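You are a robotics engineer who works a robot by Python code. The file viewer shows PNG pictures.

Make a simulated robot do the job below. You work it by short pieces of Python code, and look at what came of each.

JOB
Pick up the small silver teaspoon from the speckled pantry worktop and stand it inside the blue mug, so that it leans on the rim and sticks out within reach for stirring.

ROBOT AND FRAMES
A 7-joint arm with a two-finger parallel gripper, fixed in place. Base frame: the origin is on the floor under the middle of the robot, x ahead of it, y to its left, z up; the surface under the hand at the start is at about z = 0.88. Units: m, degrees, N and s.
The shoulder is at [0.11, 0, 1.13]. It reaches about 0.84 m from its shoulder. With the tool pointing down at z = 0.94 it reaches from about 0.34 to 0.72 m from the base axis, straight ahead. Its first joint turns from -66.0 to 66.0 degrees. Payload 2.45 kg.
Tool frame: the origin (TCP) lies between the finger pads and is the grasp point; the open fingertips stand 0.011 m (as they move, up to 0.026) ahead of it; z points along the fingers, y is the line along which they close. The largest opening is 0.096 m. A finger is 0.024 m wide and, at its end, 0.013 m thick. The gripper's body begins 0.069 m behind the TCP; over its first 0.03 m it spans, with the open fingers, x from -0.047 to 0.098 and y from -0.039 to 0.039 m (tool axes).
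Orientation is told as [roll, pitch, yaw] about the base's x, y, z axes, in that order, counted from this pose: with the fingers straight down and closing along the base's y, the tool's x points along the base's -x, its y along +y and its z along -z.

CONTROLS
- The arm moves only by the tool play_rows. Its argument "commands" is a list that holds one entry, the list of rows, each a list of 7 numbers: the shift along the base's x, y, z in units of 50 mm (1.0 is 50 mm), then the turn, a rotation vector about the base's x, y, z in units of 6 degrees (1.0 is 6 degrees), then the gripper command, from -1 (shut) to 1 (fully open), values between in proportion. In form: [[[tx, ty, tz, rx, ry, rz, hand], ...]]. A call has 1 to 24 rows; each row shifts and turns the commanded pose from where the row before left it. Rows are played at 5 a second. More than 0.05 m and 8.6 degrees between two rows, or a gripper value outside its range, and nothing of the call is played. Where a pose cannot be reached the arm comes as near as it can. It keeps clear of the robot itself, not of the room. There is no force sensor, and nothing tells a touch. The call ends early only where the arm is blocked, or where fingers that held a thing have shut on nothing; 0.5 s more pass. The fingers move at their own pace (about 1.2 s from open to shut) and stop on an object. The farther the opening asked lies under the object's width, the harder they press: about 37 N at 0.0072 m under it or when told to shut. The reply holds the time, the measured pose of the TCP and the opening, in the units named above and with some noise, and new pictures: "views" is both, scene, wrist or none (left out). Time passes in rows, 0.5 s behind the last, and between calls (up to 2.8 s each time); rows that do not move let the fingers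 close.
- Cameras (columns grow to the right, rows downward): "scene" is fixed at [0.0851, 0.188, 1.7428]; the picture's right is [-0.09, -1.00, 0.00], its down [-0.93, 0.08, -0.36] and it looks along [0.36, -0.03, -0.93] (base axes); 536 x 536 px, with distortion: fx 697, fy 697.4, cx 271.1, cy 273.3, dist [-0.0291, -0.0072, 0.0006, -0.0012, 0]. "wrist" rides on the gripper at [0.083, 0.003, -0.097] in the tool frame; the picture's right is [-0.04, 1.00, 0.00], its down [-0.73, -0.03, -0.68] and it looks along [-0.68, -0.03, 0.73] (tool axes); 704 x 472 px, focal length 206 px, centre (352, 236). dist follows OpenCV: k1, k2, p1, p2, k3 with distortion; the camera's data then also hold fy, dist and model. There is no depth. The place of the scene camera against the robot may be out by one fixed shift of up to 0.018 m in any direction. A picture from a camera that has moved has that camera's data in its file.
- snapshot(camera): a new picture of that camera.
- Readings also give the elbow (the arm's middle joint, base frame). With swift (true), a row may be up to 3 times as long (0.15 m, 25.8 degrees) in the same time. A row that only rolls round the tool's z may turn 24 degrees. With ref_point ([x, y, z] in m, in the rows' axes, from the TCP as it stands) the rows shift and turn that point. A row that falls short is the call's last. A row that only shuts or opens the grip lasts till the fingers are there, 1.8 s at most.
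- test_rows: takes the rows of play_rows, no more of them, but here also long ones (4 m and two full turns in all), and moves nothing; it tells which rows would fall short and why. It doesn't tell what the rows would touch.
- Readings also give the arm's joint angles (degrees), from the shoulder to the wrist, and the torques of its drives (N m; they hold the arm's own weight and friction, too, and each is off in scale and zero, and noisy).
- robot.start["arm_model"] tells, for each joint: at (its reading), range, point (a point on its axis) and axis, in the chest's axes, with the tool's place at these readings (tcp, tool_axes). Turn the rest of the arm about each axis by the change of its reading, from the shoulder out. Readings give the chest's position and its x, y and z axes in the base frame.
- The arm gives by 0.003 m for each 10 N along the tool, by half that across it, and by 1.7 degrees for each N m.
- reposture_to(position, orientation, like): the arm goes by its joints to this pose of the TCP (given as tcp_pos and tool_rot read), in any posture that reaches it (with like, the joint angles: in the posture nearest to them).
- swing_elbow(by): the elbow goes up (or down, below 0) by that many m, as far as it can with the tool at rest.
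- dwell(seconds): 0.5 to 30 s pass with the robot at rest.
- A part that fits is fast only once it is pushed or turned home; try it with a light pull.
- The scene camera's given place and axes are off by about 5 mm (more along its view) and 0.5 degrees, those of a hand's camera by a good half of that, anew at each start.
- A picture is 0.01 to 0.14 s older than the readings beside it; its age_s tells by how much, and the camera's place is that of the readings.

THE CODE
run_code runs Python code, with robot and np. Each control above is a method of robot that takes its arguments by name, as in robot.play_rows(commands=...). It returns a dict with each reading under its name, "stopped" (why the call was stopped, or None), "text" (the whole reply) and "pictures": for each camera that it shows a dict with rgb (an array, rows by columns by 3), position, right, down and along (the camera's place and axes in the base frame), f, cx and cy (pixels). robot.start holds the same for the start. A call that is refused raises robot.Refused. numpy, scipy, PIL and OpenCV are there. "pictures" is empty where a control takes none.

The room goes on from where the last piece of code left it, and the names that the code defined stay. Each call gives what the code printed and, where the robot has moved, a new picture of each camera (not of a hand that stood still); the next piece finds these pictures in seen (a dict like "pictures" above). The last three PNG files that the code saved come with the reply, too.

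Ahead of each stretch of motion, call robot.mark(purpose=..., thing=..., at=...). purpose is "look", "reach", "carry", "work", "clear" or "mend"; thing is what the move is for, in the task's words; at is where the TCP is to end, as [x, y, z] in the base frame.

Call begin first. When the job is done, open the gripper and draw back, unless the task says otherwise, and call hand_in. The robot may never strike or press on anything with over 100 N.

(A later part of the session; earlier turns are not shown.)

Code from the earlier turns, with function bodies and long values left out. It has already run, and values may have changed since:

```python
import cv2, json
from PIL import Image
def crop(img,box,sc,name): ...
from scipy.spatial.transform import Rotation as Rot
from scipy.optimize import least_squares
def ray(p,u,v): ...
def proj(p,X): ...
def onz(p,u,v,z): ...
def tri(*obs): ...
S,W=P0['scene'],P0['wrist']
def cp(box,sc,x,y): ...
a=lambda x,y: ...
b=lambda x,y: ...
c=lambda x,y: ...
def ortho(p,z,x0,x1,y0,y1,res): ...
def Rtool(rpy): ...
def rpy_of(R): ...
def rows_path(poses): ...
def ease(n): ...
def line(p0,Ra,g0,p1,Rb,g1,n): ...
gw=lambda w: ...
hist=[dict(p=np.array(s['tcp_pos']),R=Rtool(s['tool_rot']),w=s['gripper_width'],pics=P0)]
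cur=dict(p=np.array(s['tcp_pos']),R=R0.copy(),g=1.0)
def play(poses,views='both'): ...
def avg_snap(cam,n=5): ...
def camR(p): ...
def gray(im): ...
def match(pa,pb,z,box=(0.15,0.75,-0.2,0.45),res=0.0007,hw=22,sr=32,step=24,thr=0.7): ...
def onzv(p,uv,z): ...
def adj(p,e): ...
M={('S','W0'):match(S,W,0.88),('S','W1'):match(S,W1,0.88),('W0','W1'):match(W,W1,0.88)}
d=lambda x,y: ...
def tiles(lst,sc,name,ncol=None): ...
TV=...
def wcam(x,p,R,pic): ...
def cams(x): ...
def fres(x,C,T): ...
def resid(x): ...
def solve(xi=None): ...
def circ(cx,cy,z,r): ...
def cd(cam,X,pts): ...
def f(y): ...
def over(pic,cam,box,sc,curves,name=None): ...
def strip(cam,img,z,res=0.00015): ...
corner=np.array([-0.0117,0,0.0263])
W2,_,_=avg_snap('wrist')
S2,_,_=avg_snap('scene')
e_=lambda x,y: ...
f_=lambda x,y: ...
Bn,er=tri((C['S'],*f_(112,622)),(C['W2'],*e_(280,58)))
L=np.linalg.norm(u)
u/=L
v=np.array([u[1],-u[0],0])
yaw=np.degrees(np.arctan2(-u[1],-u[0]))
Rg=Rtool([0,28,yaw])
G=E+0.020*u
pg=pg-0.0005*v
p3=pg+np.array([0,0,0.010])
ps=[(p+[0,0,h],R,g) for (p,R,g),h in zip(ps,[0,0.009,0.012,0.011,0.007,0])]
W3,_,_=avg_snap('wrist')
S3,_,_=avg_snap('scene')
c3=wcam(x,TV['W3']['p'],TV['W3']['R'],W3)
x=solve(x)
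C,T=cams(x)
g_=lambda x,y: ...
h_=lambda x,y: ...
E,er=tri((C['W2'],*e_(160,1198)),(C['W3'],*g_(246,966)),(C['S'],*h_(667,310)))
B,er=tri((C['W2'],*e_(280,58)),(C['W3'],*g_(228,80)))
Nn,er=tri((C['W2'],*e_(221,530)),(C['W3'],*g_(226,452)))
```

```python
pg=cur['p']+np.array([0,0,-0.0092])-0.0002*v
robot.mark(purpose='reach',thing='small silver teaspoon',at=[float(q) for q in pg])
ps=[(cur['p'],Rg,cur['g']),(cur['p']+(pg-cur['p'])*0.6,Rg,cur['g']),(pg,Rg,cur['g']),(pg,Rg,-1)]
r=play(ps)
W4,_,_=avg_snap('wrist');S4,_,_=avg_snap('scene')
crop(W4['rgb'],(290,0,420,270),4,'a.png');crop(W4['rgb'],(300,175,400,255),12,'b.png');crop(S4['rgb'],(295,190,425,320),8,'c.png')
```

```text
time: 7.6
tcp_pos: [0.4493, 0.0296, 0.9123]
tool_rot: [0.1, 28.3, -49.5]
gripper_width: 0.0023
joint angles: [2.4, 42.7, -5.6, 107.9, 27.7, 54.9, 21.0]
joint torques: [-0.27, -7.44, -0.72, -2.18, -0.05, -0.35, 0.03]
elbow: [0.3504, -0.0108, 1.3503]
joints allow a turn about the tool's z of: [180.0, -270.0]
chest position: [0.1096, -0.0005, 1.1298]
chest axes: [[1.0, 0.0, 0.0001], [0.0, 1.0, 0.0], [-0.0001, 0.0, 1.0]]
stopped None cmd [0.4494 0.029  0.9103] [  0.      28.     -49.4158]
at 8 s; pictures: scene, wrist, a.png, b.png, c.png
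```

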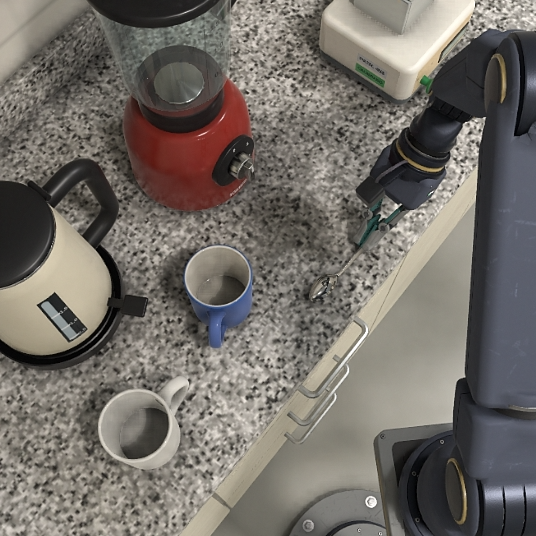

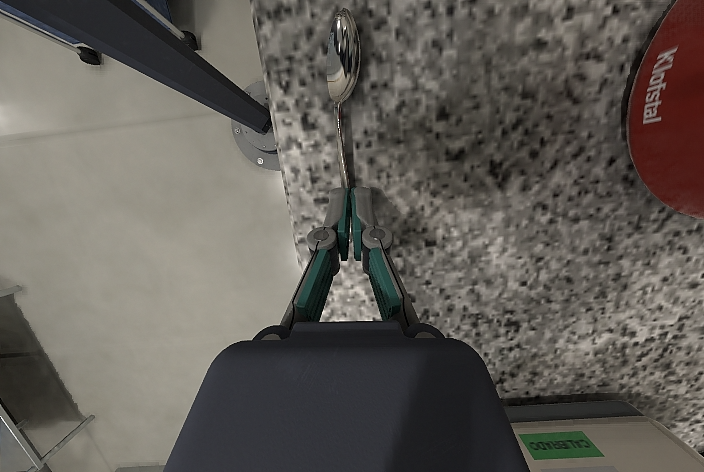

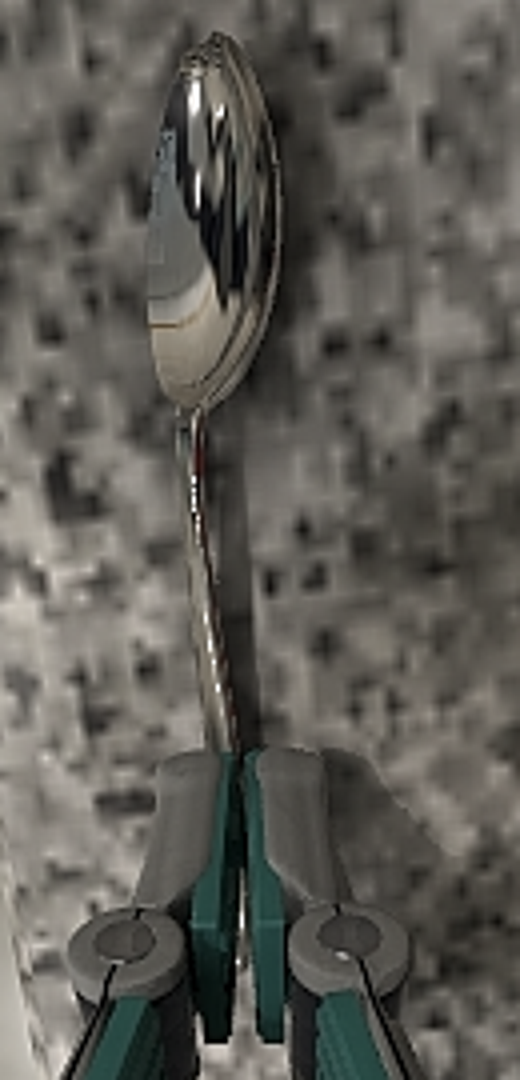

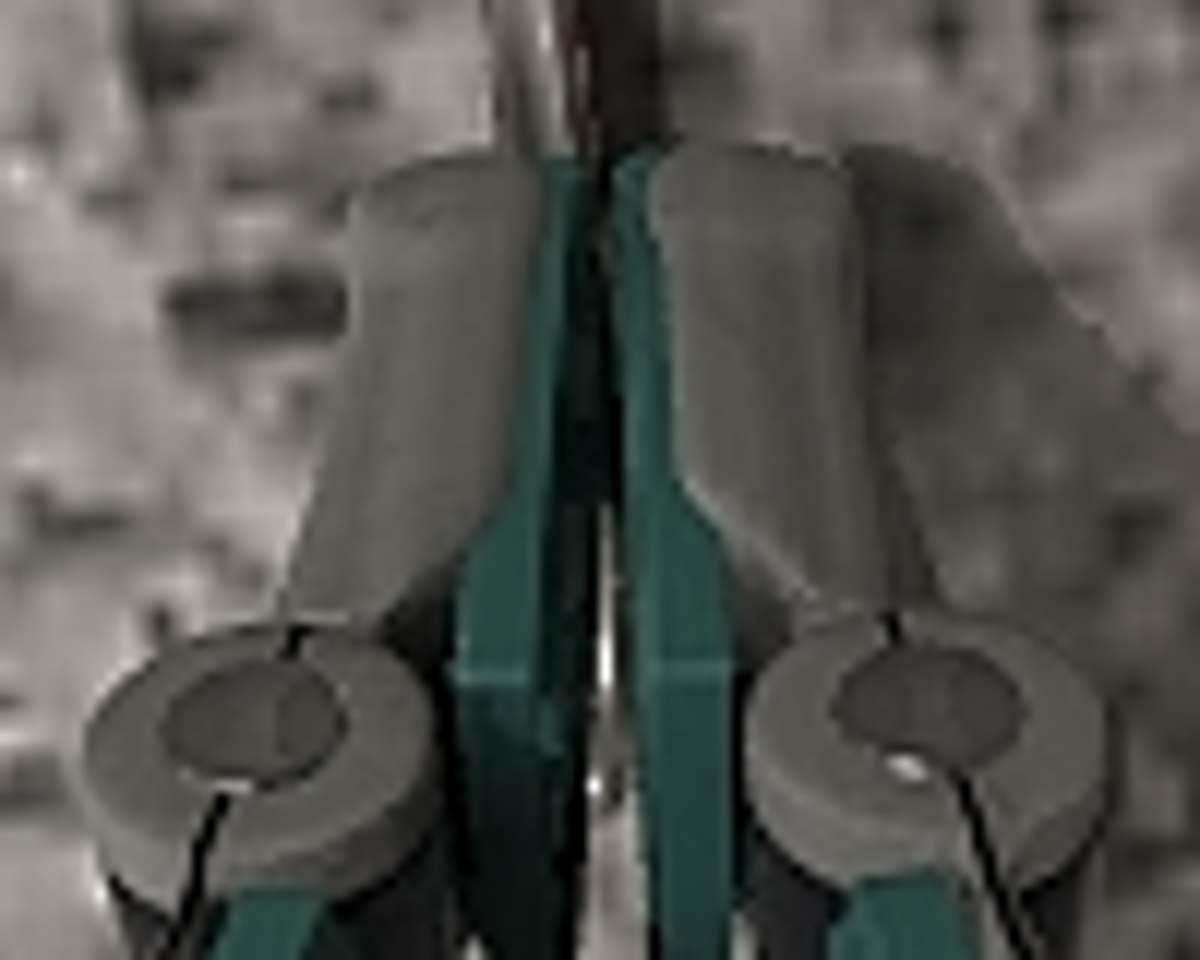

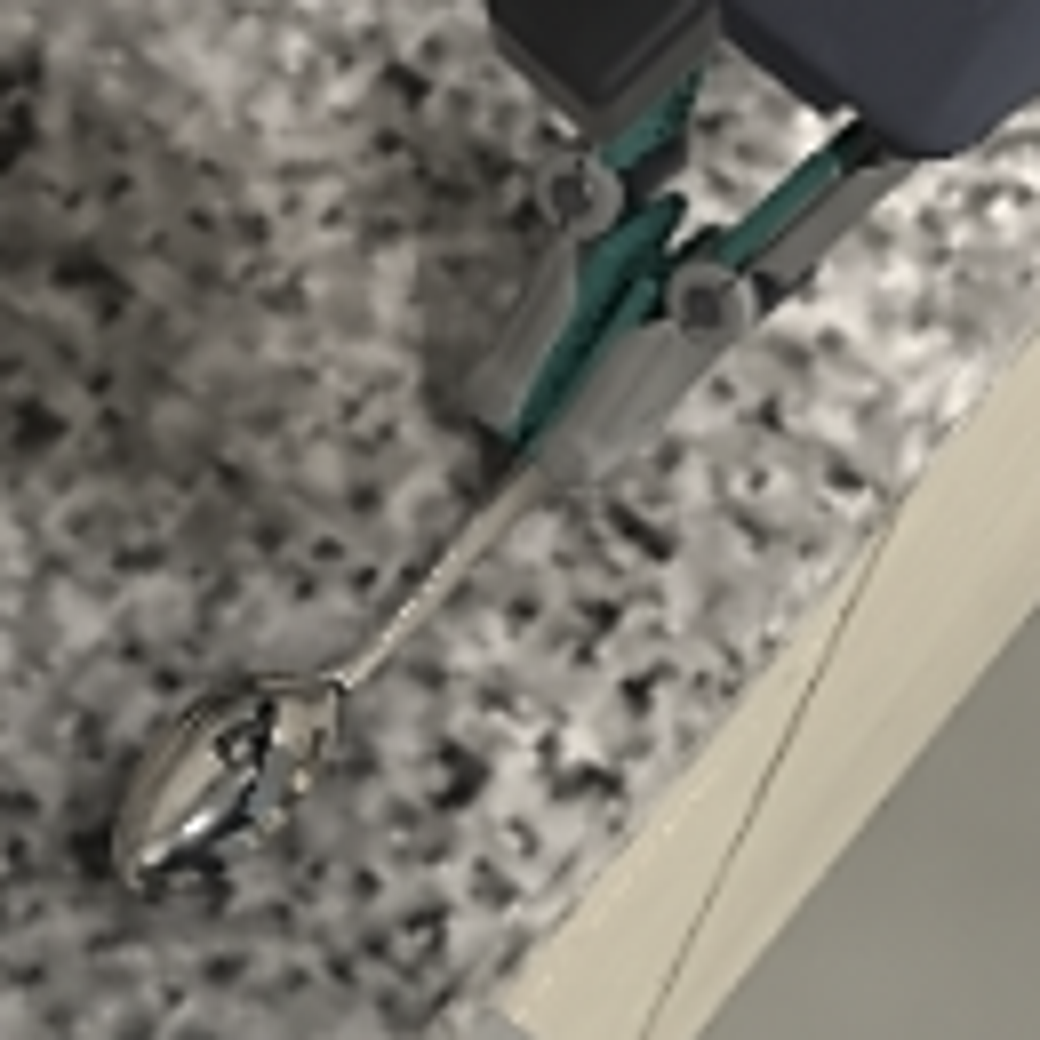

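```python
robot.mark(purpose='carry',thing='small silver teaspoon',at=[0.39,0.22,1.015])
p=cur['p'].copy()
ps=[(p+[0,0,h],Rg,-1) for h in (0,0.004,0.010,0.018)]
r=play(ps)
W5,_,_=avg_snap('wrist');S5,_,_=avg_snap('scene')
crop(W5['rgb'],(290,0,420,270),4,'a.png');crop(W5['rgb'],(300,175,400,255),12,'b.png');crop(S5['rgb'],(295,190,425,320),8,'c.png')
```

```text
time: 8.4
tcp_pos: [0.4496, 0.0302, 0.9214]
tool_rot: [0.0, 28.3, -49.5]
gripper_width: 0.0
joint angles: [2.2, 41.3, -5.9, 108.1, 27.3, 55.9, 21.6]
joint torques: [-0.59, -9.74, -0.39, -2.07, 0.19, 0.69, 0.05]
elbow: [0.3436, -0.0107, 1.355]
joints allow a turn about the tool's z of: [180.0, -270.0]
chest position: [0.1097, -0.0005, 1.1298]
chest axes: [[1.0, 0.0, 0.0], [0.0, 1.0, 0.0], [0.0, 0.0, 1.0]]
stopped in row 3: the held thing left the tool; the commanded pose is now the measured one
stopped stopped in row 3: the held thing left the tool; the commanded pose is now the measured one cmd [0.4494 0.029  0.9283] [  0.      28.     -49.4158]
at 8 s; pictures: scene, wrist, a.png, b.png, c.png
```

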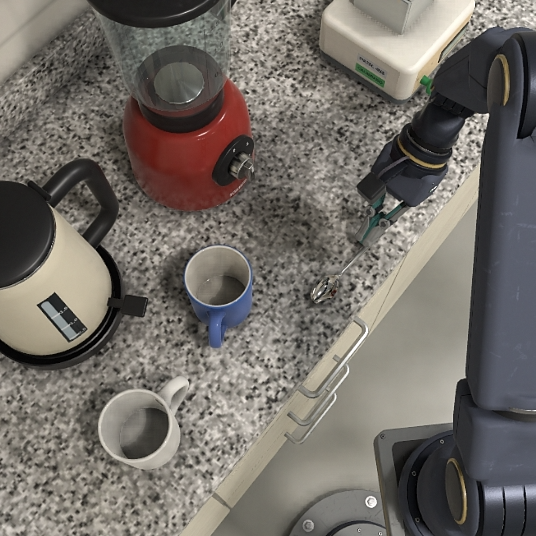

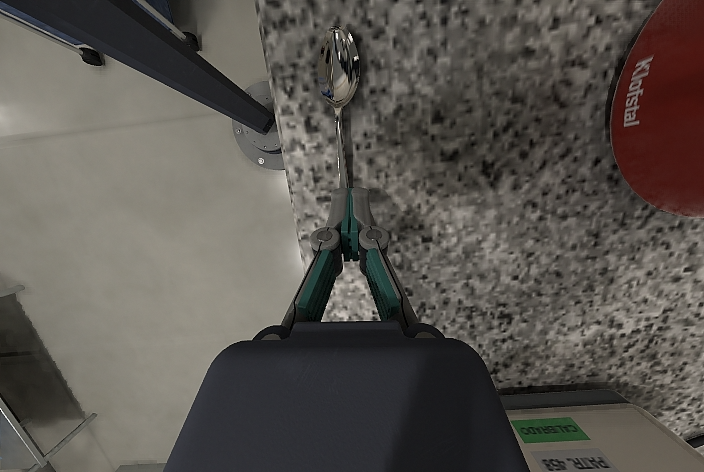

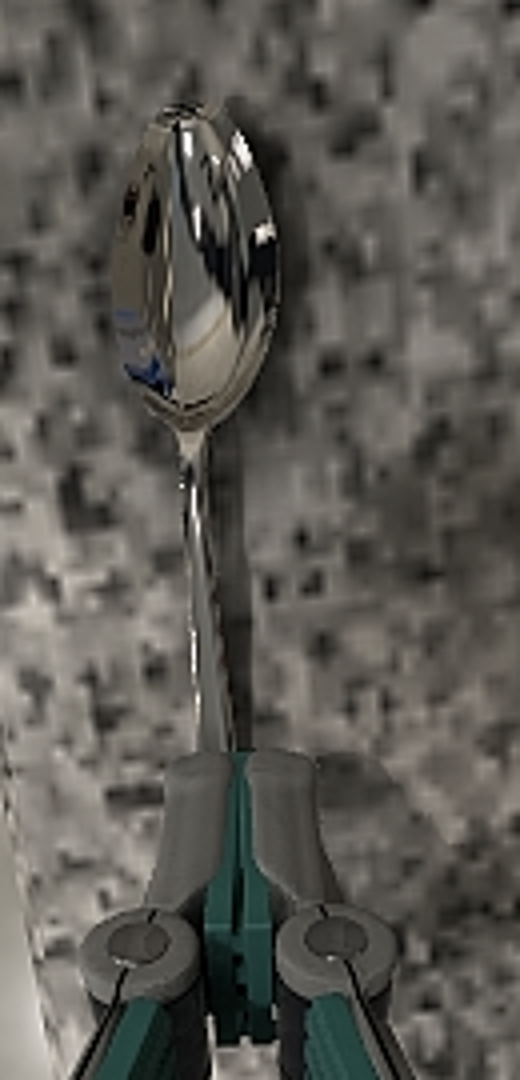

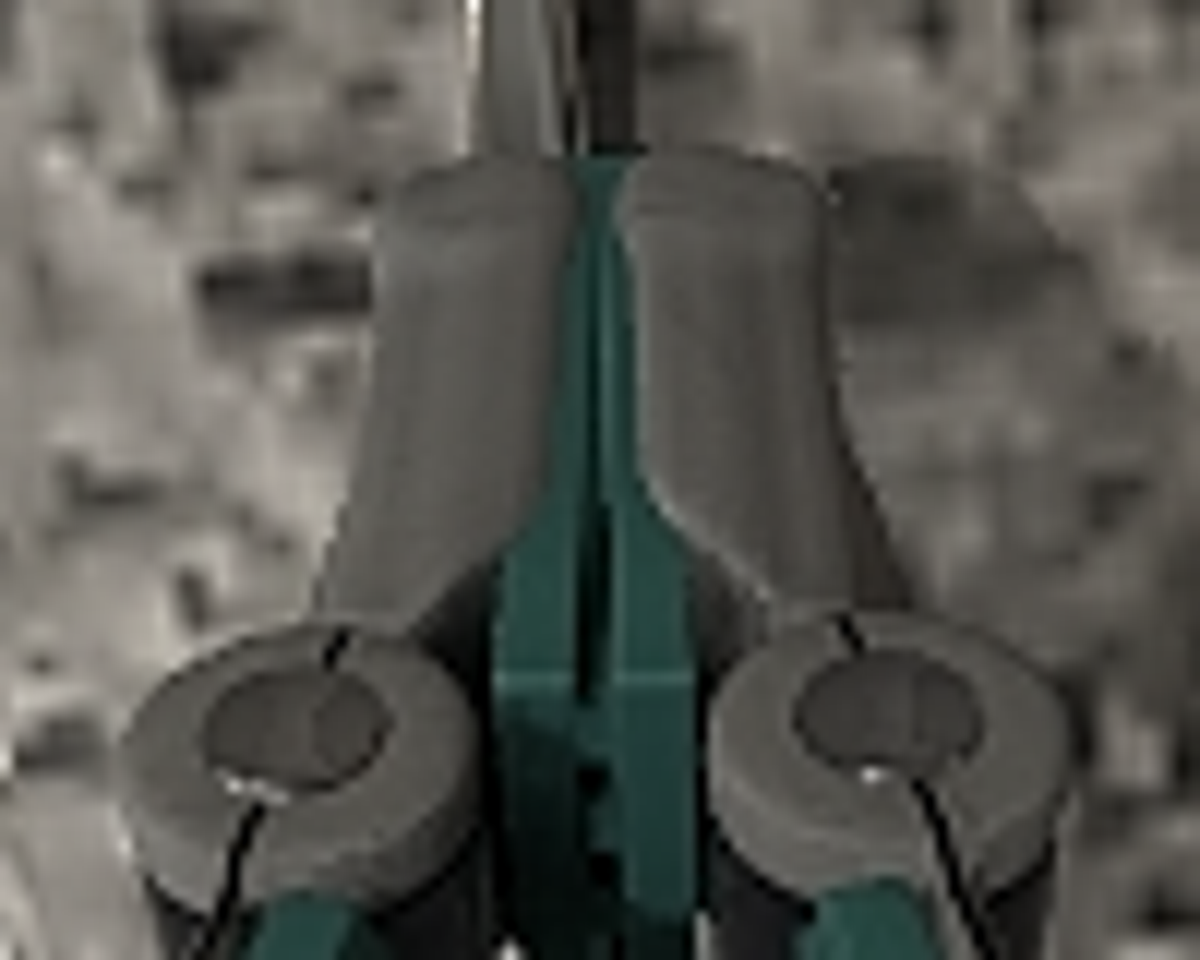

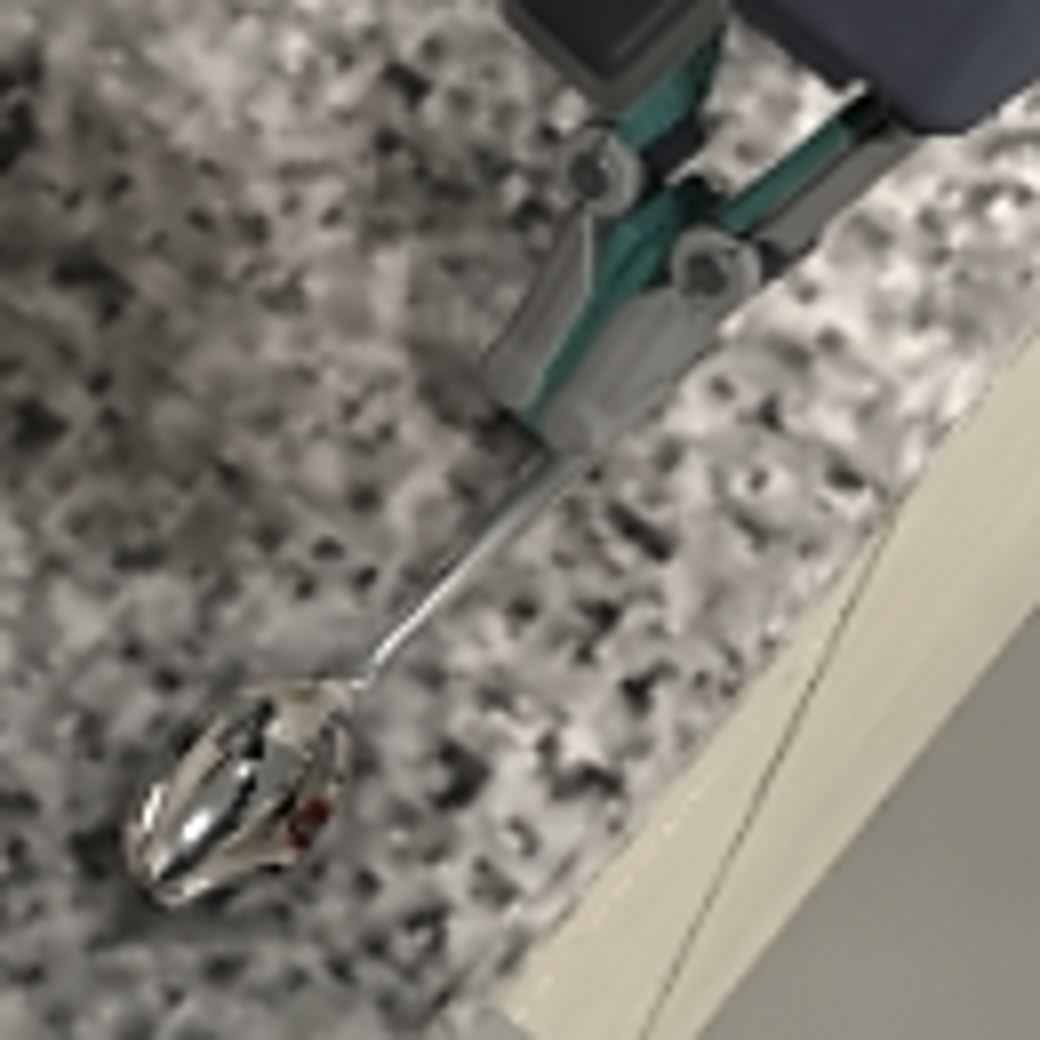

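```python
u=(B-E)*[1,1,0];L=np.linalg.norm(u);u/=L;v=np.array([u[1],-u[0],0])
for k,h,pic in (('W4',hist[4],W4),('W5',hist[5],W5)):
    TV[k]=dict(p=h['p'],R=h['R'],w=0.002,pic=pic,zi=1)
    M[('W3',k)]=match(C['W3'],wcam(x,h['p'],h['R'],pic),0.88,sr=6,thr=0.85);M[('S',k)]=match(C['S'],wcam(x,h['p'],h['R'],pic),0.88,sr=6)
x=solve(x);C,T=cams(x)
for k in ('W3','W4','W5'):print(k,T[k][0],rpy_of(T[k][1]),T[k][0]+T[k][1]@corner)
def strip2(cam,img,z=0.88,ra=0.0001,rb=0.00007,hw=0.011):
    A,Bv=np.meshgrid(np.arange(-0.008,0.105,ra),np.arange(-hw,hw,rb))
    X=E*[1,1,0]+A.ravel()[:,None]*u+Bv.ravel()[:,None]*v+[0,0,z];uv=proj(cam,X).astype(np.float32)
    im=cv2.remap(np.asarray(img).astype(np.uint8),uv[:,0].reshape(A.shape),uv[:,1].reshape(A.shape),cv2.INTER_CUBIC)
    im=(255*(im/255.)**0.7).astype(np.uint8)
    for k in range(11):
        for j in(-0.005,0,0.005):cv2.circle(im,(int((0.008+k*0.01)/ra),int((hw+j)/rb)),2,(255,0,0),-1)
    print('cam',(cam['position']-E)@u,(cam['position']-E)@v,cam['position'][2]-z)
    return im
Image.fromarray(np.vstack([strip2(C['S'],S3['rgb']),strip2(C['W2'],W2['rgb']),strip2(C['W3'],W3['rgb'])])).save('a.png')
Image.fromarray(np.vstack([strip(C['W3'],W3['rgb'],0.888),strip(C['W4'],W4['rgb'],0.888),strip(C['W5'],W5['rgb'],0.888),strip(C['S'],S5['rgb'],0.888)])).save('b.png')
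```

```text
z 0.8795502089912594 0.0006077146536023338 rms 0.515871250778456
scene [-0.0127  0.0025  0.0133 -0.0004  0.0096  0.0123] [0.0009 0.0009 0.0015 0.0009 0.0009 0.0018]
wrist [-0.0016  0.0008  0.002  -0.0044  0.0031 -0.0057] [0.0003 0.0003 0.0005 0.0008 0.001  0.0018]
fing [-0.0003  0.0014 -0.0003  0.0003  0.    ] [0.0004 0.0004 0.0001 0.0001 0.0003]
[[-0.      0.0002 -0.0003  0.0001 -0.0005  0.0007]
 [ 0.0001  0.      0.0001  0.001   0.0002 -0.0009]
 [-0.0001  0.0005 -0.0006  0.001   0.0002 -0.0023]
 [ 0.      0.0005 -0.0003  0.0011  0.0017 -0.0005]
 [ 0.0001 -0.0002  0.0006 -0.0016  0.0009  0.0033]
 [-0.0001 -0.0011  0.0005 -0.0015 -0.0028  0.001 ]]
W3 [0.4498 0.03   0.9185] [ -0.0359  28.259  -49.4473] [0.4484 0.0316 0.8898]
W4 [0.4494 0.0294 0.9129] [ -0.0135  28.2665 -49.3663] [0.448  0.0311 0.8842]
W5 [0.4495 0.0291 0.9219] [  0.0761  28.1312 -49.4063] [0.4482 0.0307 0.8932]
cam 0.3820164191842886 -0.16597150122099583 0.8494988900127617
cam 0.07953157104804337 -0.029872376168606413 0.16295056726917967
cam 0.04519948796131681 0.004179930120170964 0.1608649092163389
at 8 s; pictures: a.png, b.png
```

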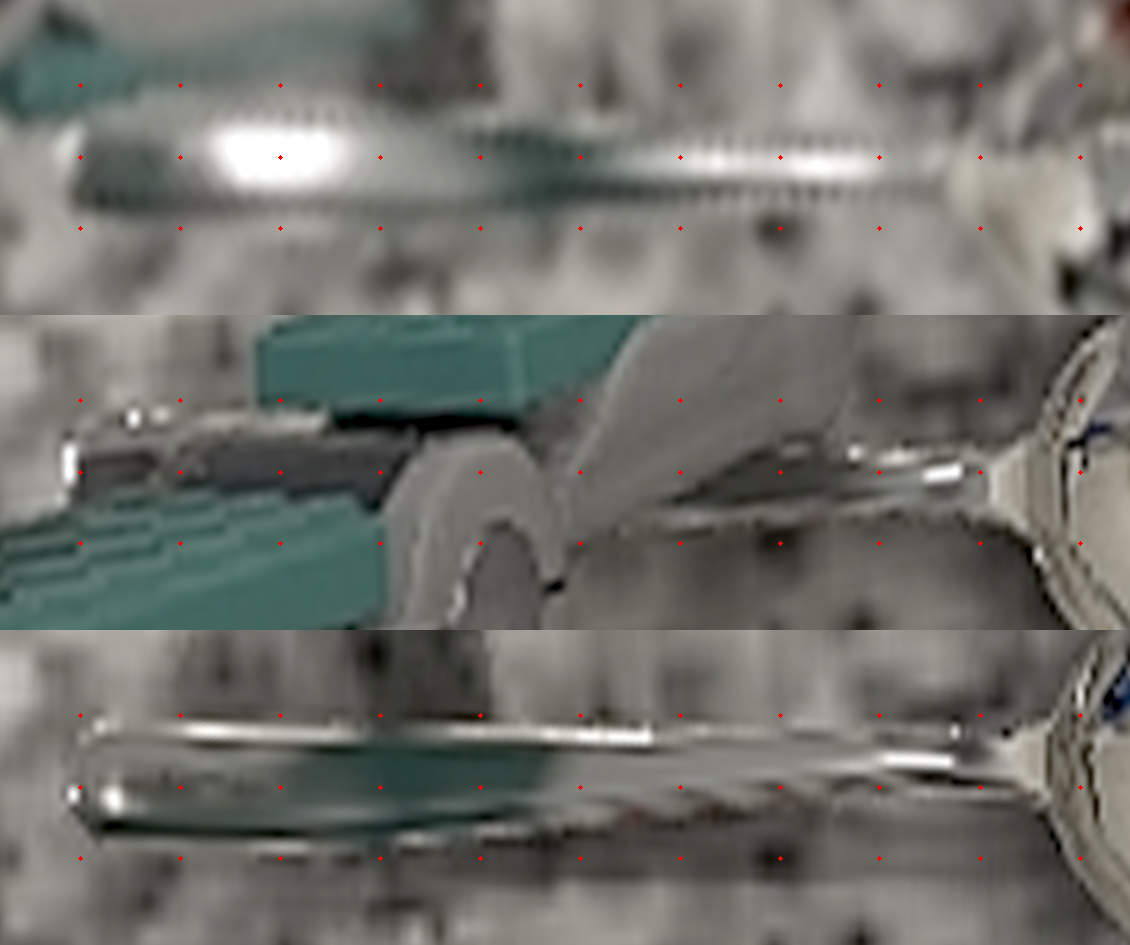

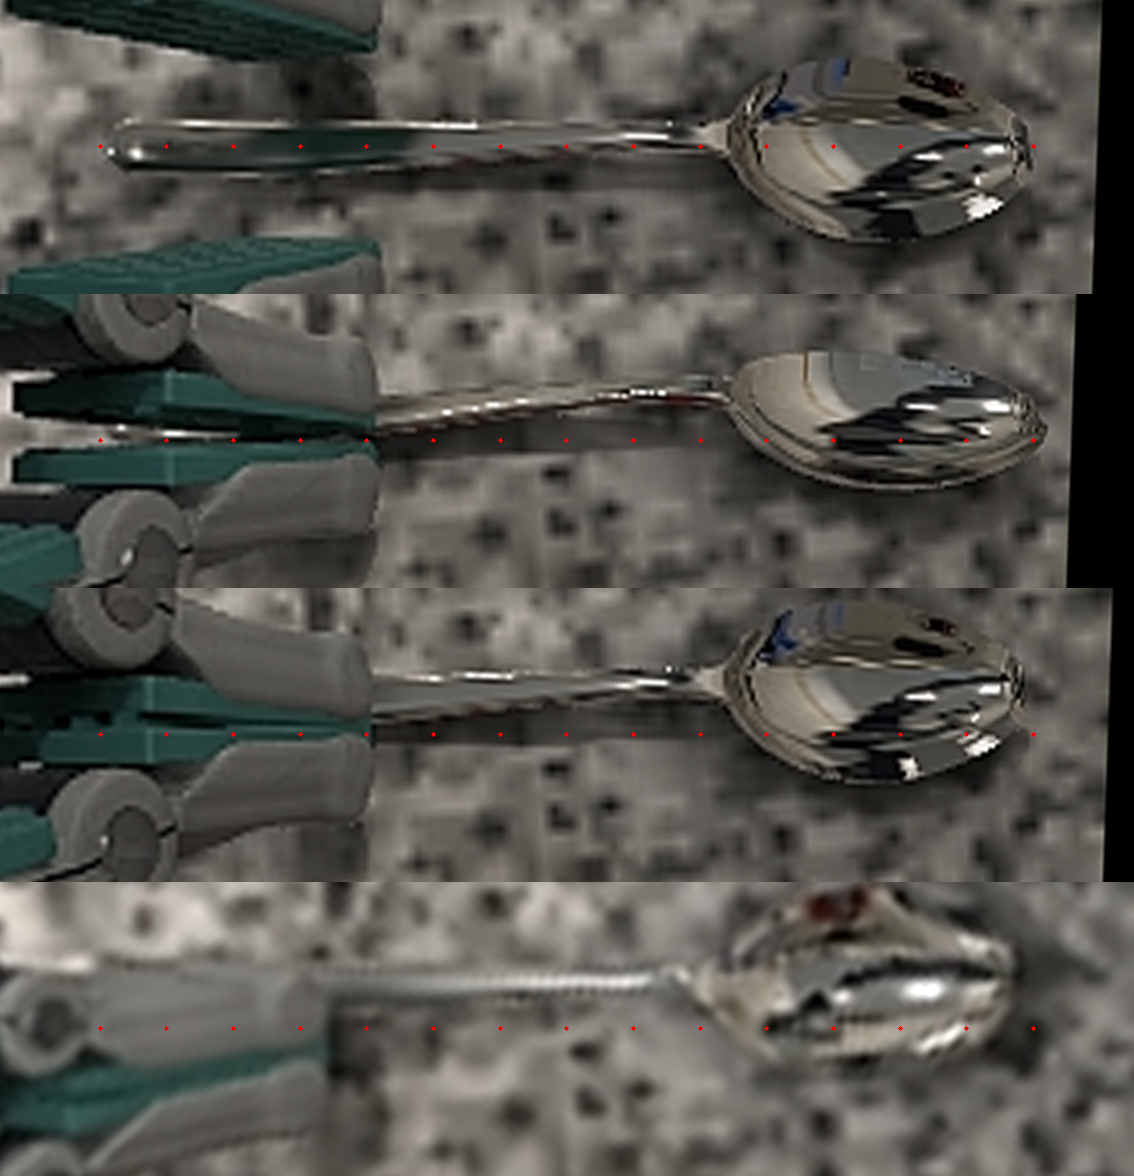

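```python
h1=onz(C['W5'],*g_(216,740),0.886);h2=onz(C['W5'],*g_(193,480),0.891)
u2=(h2-h1)*[1,1,0];u2/=np.linalg.norm(u2);v2=np.array([u2[1],-u2[0],0]);yaw=np.degrees(np.arctan2(-u2[1],-u2[0]))
B5=onz(C['W5'],*g_(180,102),0.890);E5=h1+u2*((B5-h1)@u2-0.138)
print(h1,h2,yaw,B5,E5)
cur.update(p=np.array([0.4495,0.0294,0.9218]),R=Rtool([0.03,28.2,-49.45]),g=-1)
Rg=Rtool([0,20,yaw]);G=E5+0.040*u2;G[2]=0.8800;pg=G-Rg@corner;print(pg)
robot.mark(purpose='mend',thing='small silver teaspoon',at=[float(q) for q in pg])
p6=pg+[0,0,0.011]
ps=line(cur['p'],cur['R'],gw(0.022),p6,Rg,gw(0.022),4)
r=play(ps)
W6,_,_=avg_snap('wrist');S6,_,_=avg_snap('scene')
crop(W6['rgb'],(290,0,420,270),4,'a.png');crop(W6['rgb'],(300,175,400,275),11,'b.png');crop(S6['rgb'],(295,190,425,320),8,'c.png')
```

```text
[0.4299 0.0444 0.886 ] [0.4008 0.0755 0.891 ] -46.915068429566425 [0.3671 0.1155 0.89  ] [0.4594 0.0129 0.886 ]
[0.4307 0.0435 0.9087]
time: 9.5
tcp_pos: [0.4319, 0.0428, 0.9212]
tool_rot: [-0.1, 19.8, -47.1]
gripper_width: 0.0217
joint angles: [-3.9, 35.9, -6.7, 117.1, 25.7, 44.7, 24.0]
joint torques: [-0.07, -8.65, -0.46, -2.66, 0.11, 0.54, 0.02]
elbow: [0.3221, 0.0119, 1.3742]
joints allow a turn about the tool's z of: [180.0, -270.0]
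chest position: [0.1097, -0.0005, 1.1298]
chest axes: [[1.0, 0.0, 0.0], [0.0, 1.0, 0.0], [0.0, 0.0, 1.0]]
stopped None cmd [0.4307 0.0435 0.9197] [ -0.      20.     -46.9151]
at 9 s; pictures: scene, wrist, a.png, b.png, c.png
```

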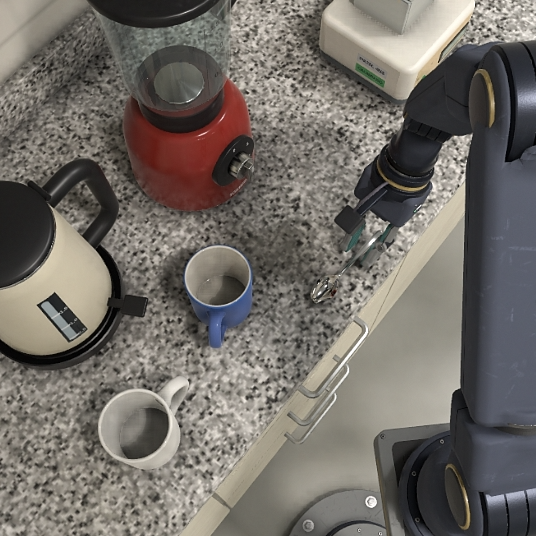

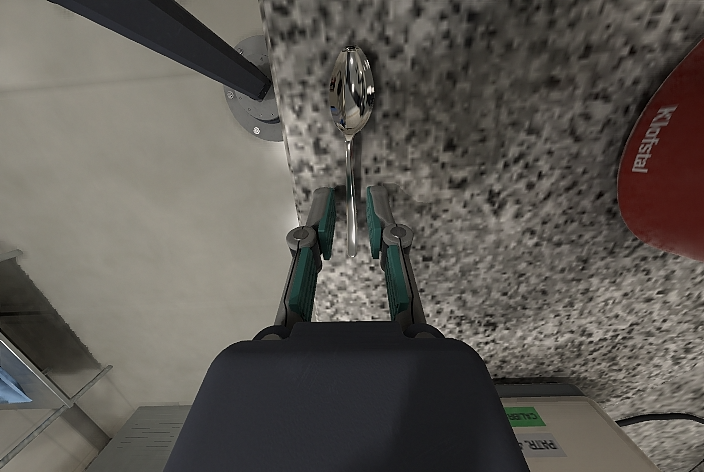

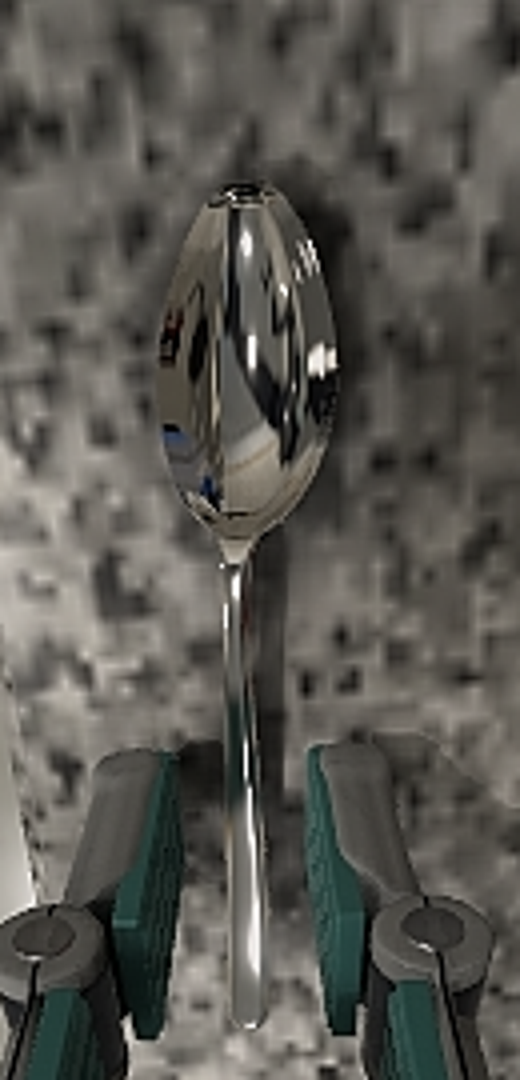

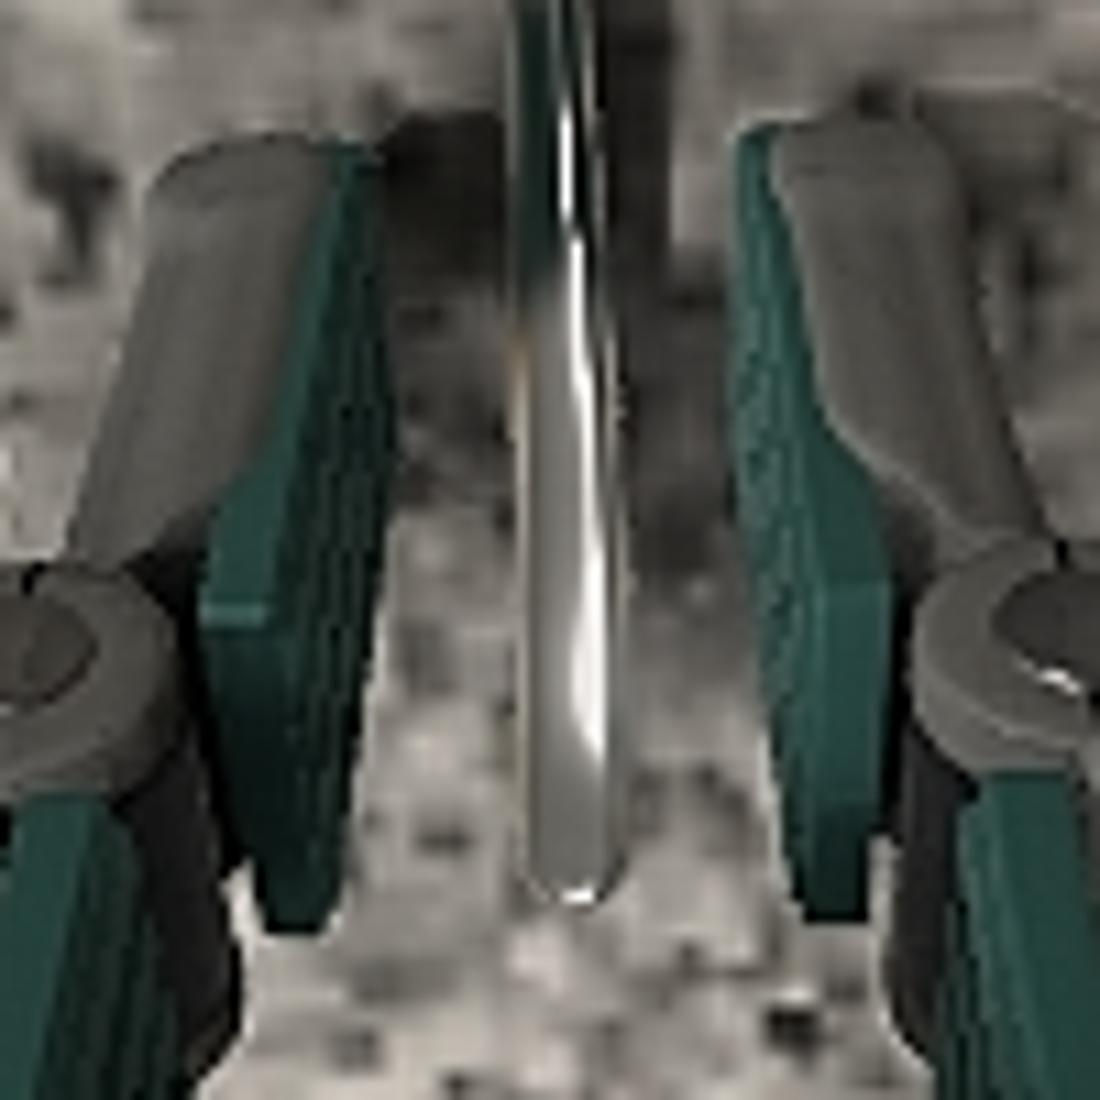

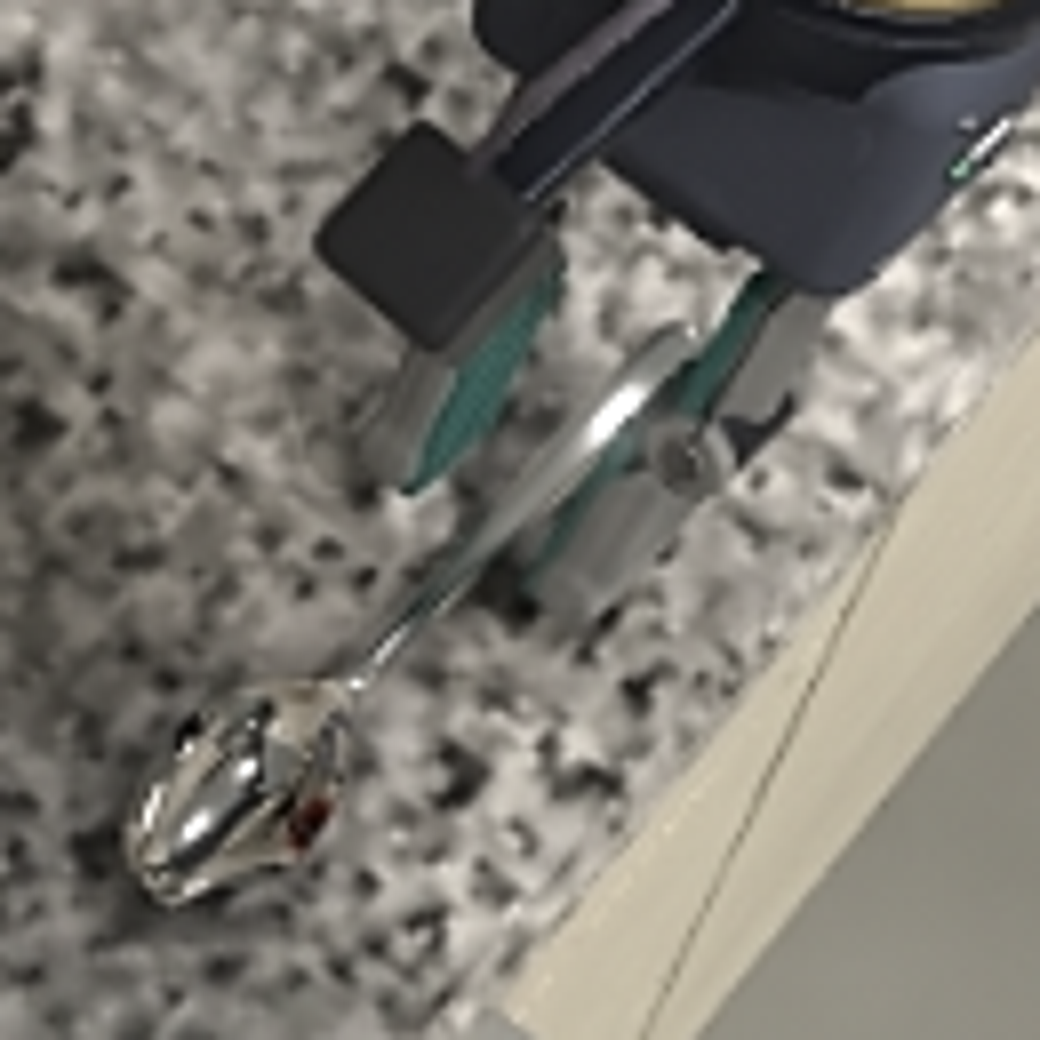

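```python
def locate(h,pic,refs=('S','W3','W1'),sr=8):
    c0=wcam(x,h['p'],h['R'],pic);X=[];U=[]
    for k in refs:
        m=match(C[k],c0,x[0],sr=sr,thr=0.75)
        if len(m):X.append(onzv(C[k],m[:,:2],x[0]));U.append(m[:,2:])
    X=np.vstack(X);U=np.vstack(U)
    def f(e):
        c_=wcam(x,h['p']+e[:3],Rot.from_rotvec(e[3:]).as_matrix()@h['R'],pic)
        q=((onzv(c_,U,x[0])-X)[:,:2]/0.0003).ravel()
        return np.r_[np.sign(q)*np.sqrt(np.log1p(q*q)),e[:3]/0.001,e[3:]/0.003]
    e=least_squares(f,np.zeros(6),x_scale=0.002).x
    p,R=h['p']+e[:3],Rot.from_rotvec(e[3:]).as_matrix()@h['R'];print('located',len(X),p,rpy_of(R),'corner',p+R@corner)
    return p,R,wcam(x,p,R,pic)
p,R,c6=locate(hist[-1],W6)
for nm,uv,z in (('end',g_(249,1030),0.882),('grip',g_(246,860),0.885),('neck',g_(236,600),0.891),('tip',g_(242,180),0.890)):
    X=onz(c6,*uv,z);print(nm,X,R.T@(X-p))
drop=(p+R@corner)[2]-x[0]-0.0002;print(drop)
pg=cur['p']-[0,0,drop]
robot.mark(purpose='mend',thing='small silver teaspoon',at=[float(q) for q in pg])
r=play([(cur['p']+(pg-cur['p'])*t,Rg,cur['g']) for t in (0,0.5,0.85,1)])
W7,_,_=avg_snap('wrist');p7,R7,c7=locate(hist[-1],W7)
crop(W7['rgb'],(300,175,400,275),11,'b.png')
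```

```text
located 414 [0.431  0.043  0.9206] [ -0.0799  19.7785 -47.0629] corner [0.4324 0.0415 0.8919]
end [0.4595 0.0112 0.882 ] [-0.0533 -0.0008  0.0219]
grip [0.4333 0.0403 0.885 ] [-0.0154 -0.0001  0.0323]
neck [0.4016 0.0744 0.891 ] [ 0.0304 -0.0001  0.0424]
tip [0.3668 0.116  0.89  ] [0.081  0.0028 0.0617]
0.012154011545256393
time: 10.2
tcp_pos: [0.4308, 0.043, 0.9072]
tool_rot: [-0.1, 19.9, -47.1]
gripper_width: 0.0217
joint angles: [-3.4, 37.7, -6.1, 116.9, 26.3, 43.2, 23.0]
joint torques: [0.17, -7.93, -0.11, -1.8, 0.14, 0.14, -0.04]
elbow: [0.3274, 0.0111, 1.3685]
joints allow a turn about the tool's z of: [180.0, -270.0]
chest position: [0.1096, -0.0005, 1.1298]
chest axes: [[1.0, 0.0, 0.0001], [0.0, 1.0, 0.0], [-0.0001, 0.0, 1.0]]
stopped None cmd [0.4307 0.0435 0.9076] [ -0.      20.     -46.9151]
located 393 [0.4309 0.0431 0.9093] [ -0.0747  19.9129 -47.0382] corner [0.4323 0.0416 0.8806]
at 10 s; pictures: scene, wrist, b.png
```

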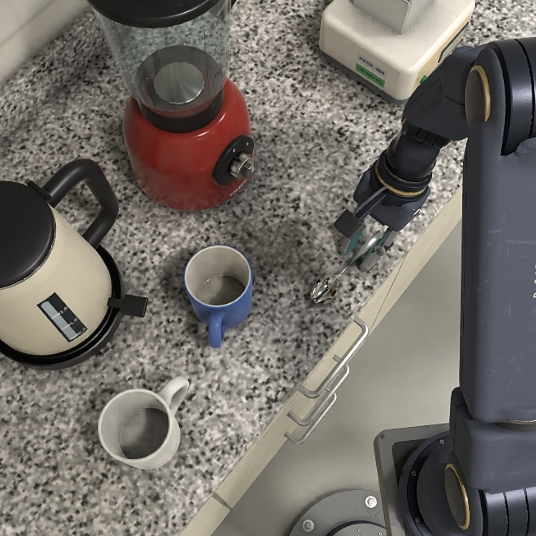

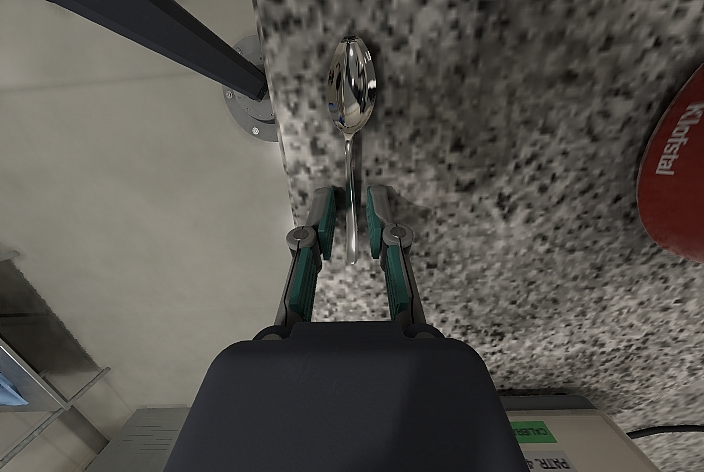

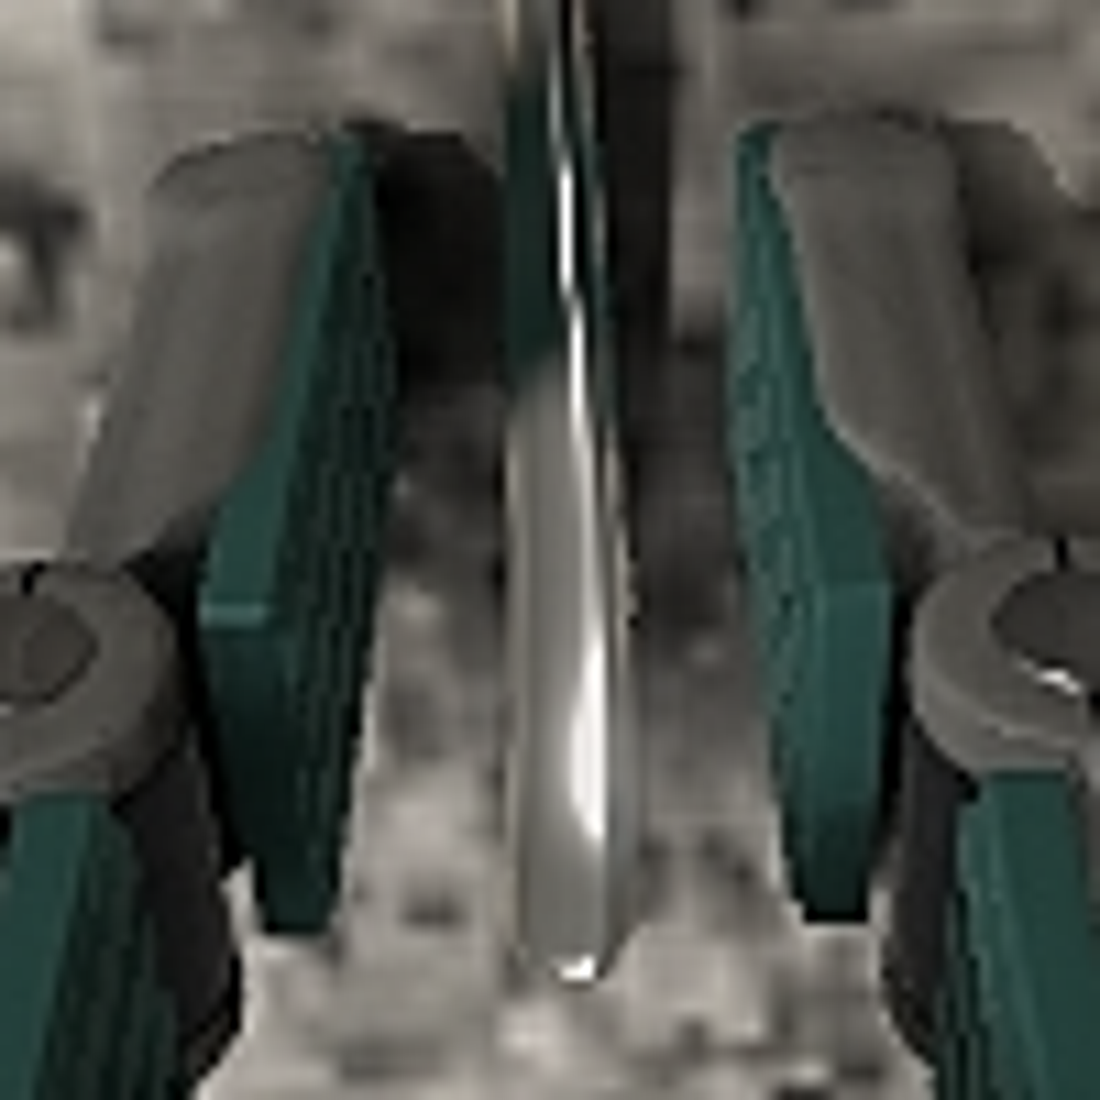

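```python
gg=gw(0.0036)
r=play([(cur['p'],Rg,cur['g']),(cur['p']+[0,0,0.0004],Rg,gg),(cur['p']+[0,0,0.0004],Rg,gg),(cur['p']+[0,0,0.0004],Rg,gg),(cur['p']+[0,0,0.0004],Rg,gg)])
W8,_,_=avg_snap('wrist');S8,_,_=avg_snap('scene');p8,R8,c8=locate(hist[-1],W8)
crop(W8['rgb'],(290,0,420,270),4,'a.png');crop(W8['rgb'],(300,175,400,275),11,'b.png');crop(S8['rgb'],(295,190,425,320),8,'c.png')
```

```text
time: 12.2
tcp_pos: [0.4324, 0.0434, 0.9085]
tool_rot: [0.0, 19.9, -47.1]
gripper_width: 0.0078
joint angles: [-3.3, 37.7, -6.1, 117.1, 26.4, 43.0, 22.9]
joint torques: [-0.28, -7.98, -0.22, -1.94, 0.13, 0.24, -0.03]
elbow: [0.3274, 0.0111, 1.3685]
joints allow a turn about the tool's z of: [180.0, -270.0]
chest position: [0.1097, -0.0005, 1.1298]
chest axes: [[1.0, 0.0, 0.0], [0.0, 1.0, 0.0], [0.0, 0.0, 1.0]]
stopped None cmd [0.4307 0.0435 0.908 ] [ -0.      20.     -46.9151]
located 402 [0.4304 0.0428 0.9088] [ -0.0192  19.8397 -47.0256] corner [0.4318 0.0412 0.8801]
at 12 s; pictures: scene, wrist, a.png, b.png, c.png
```

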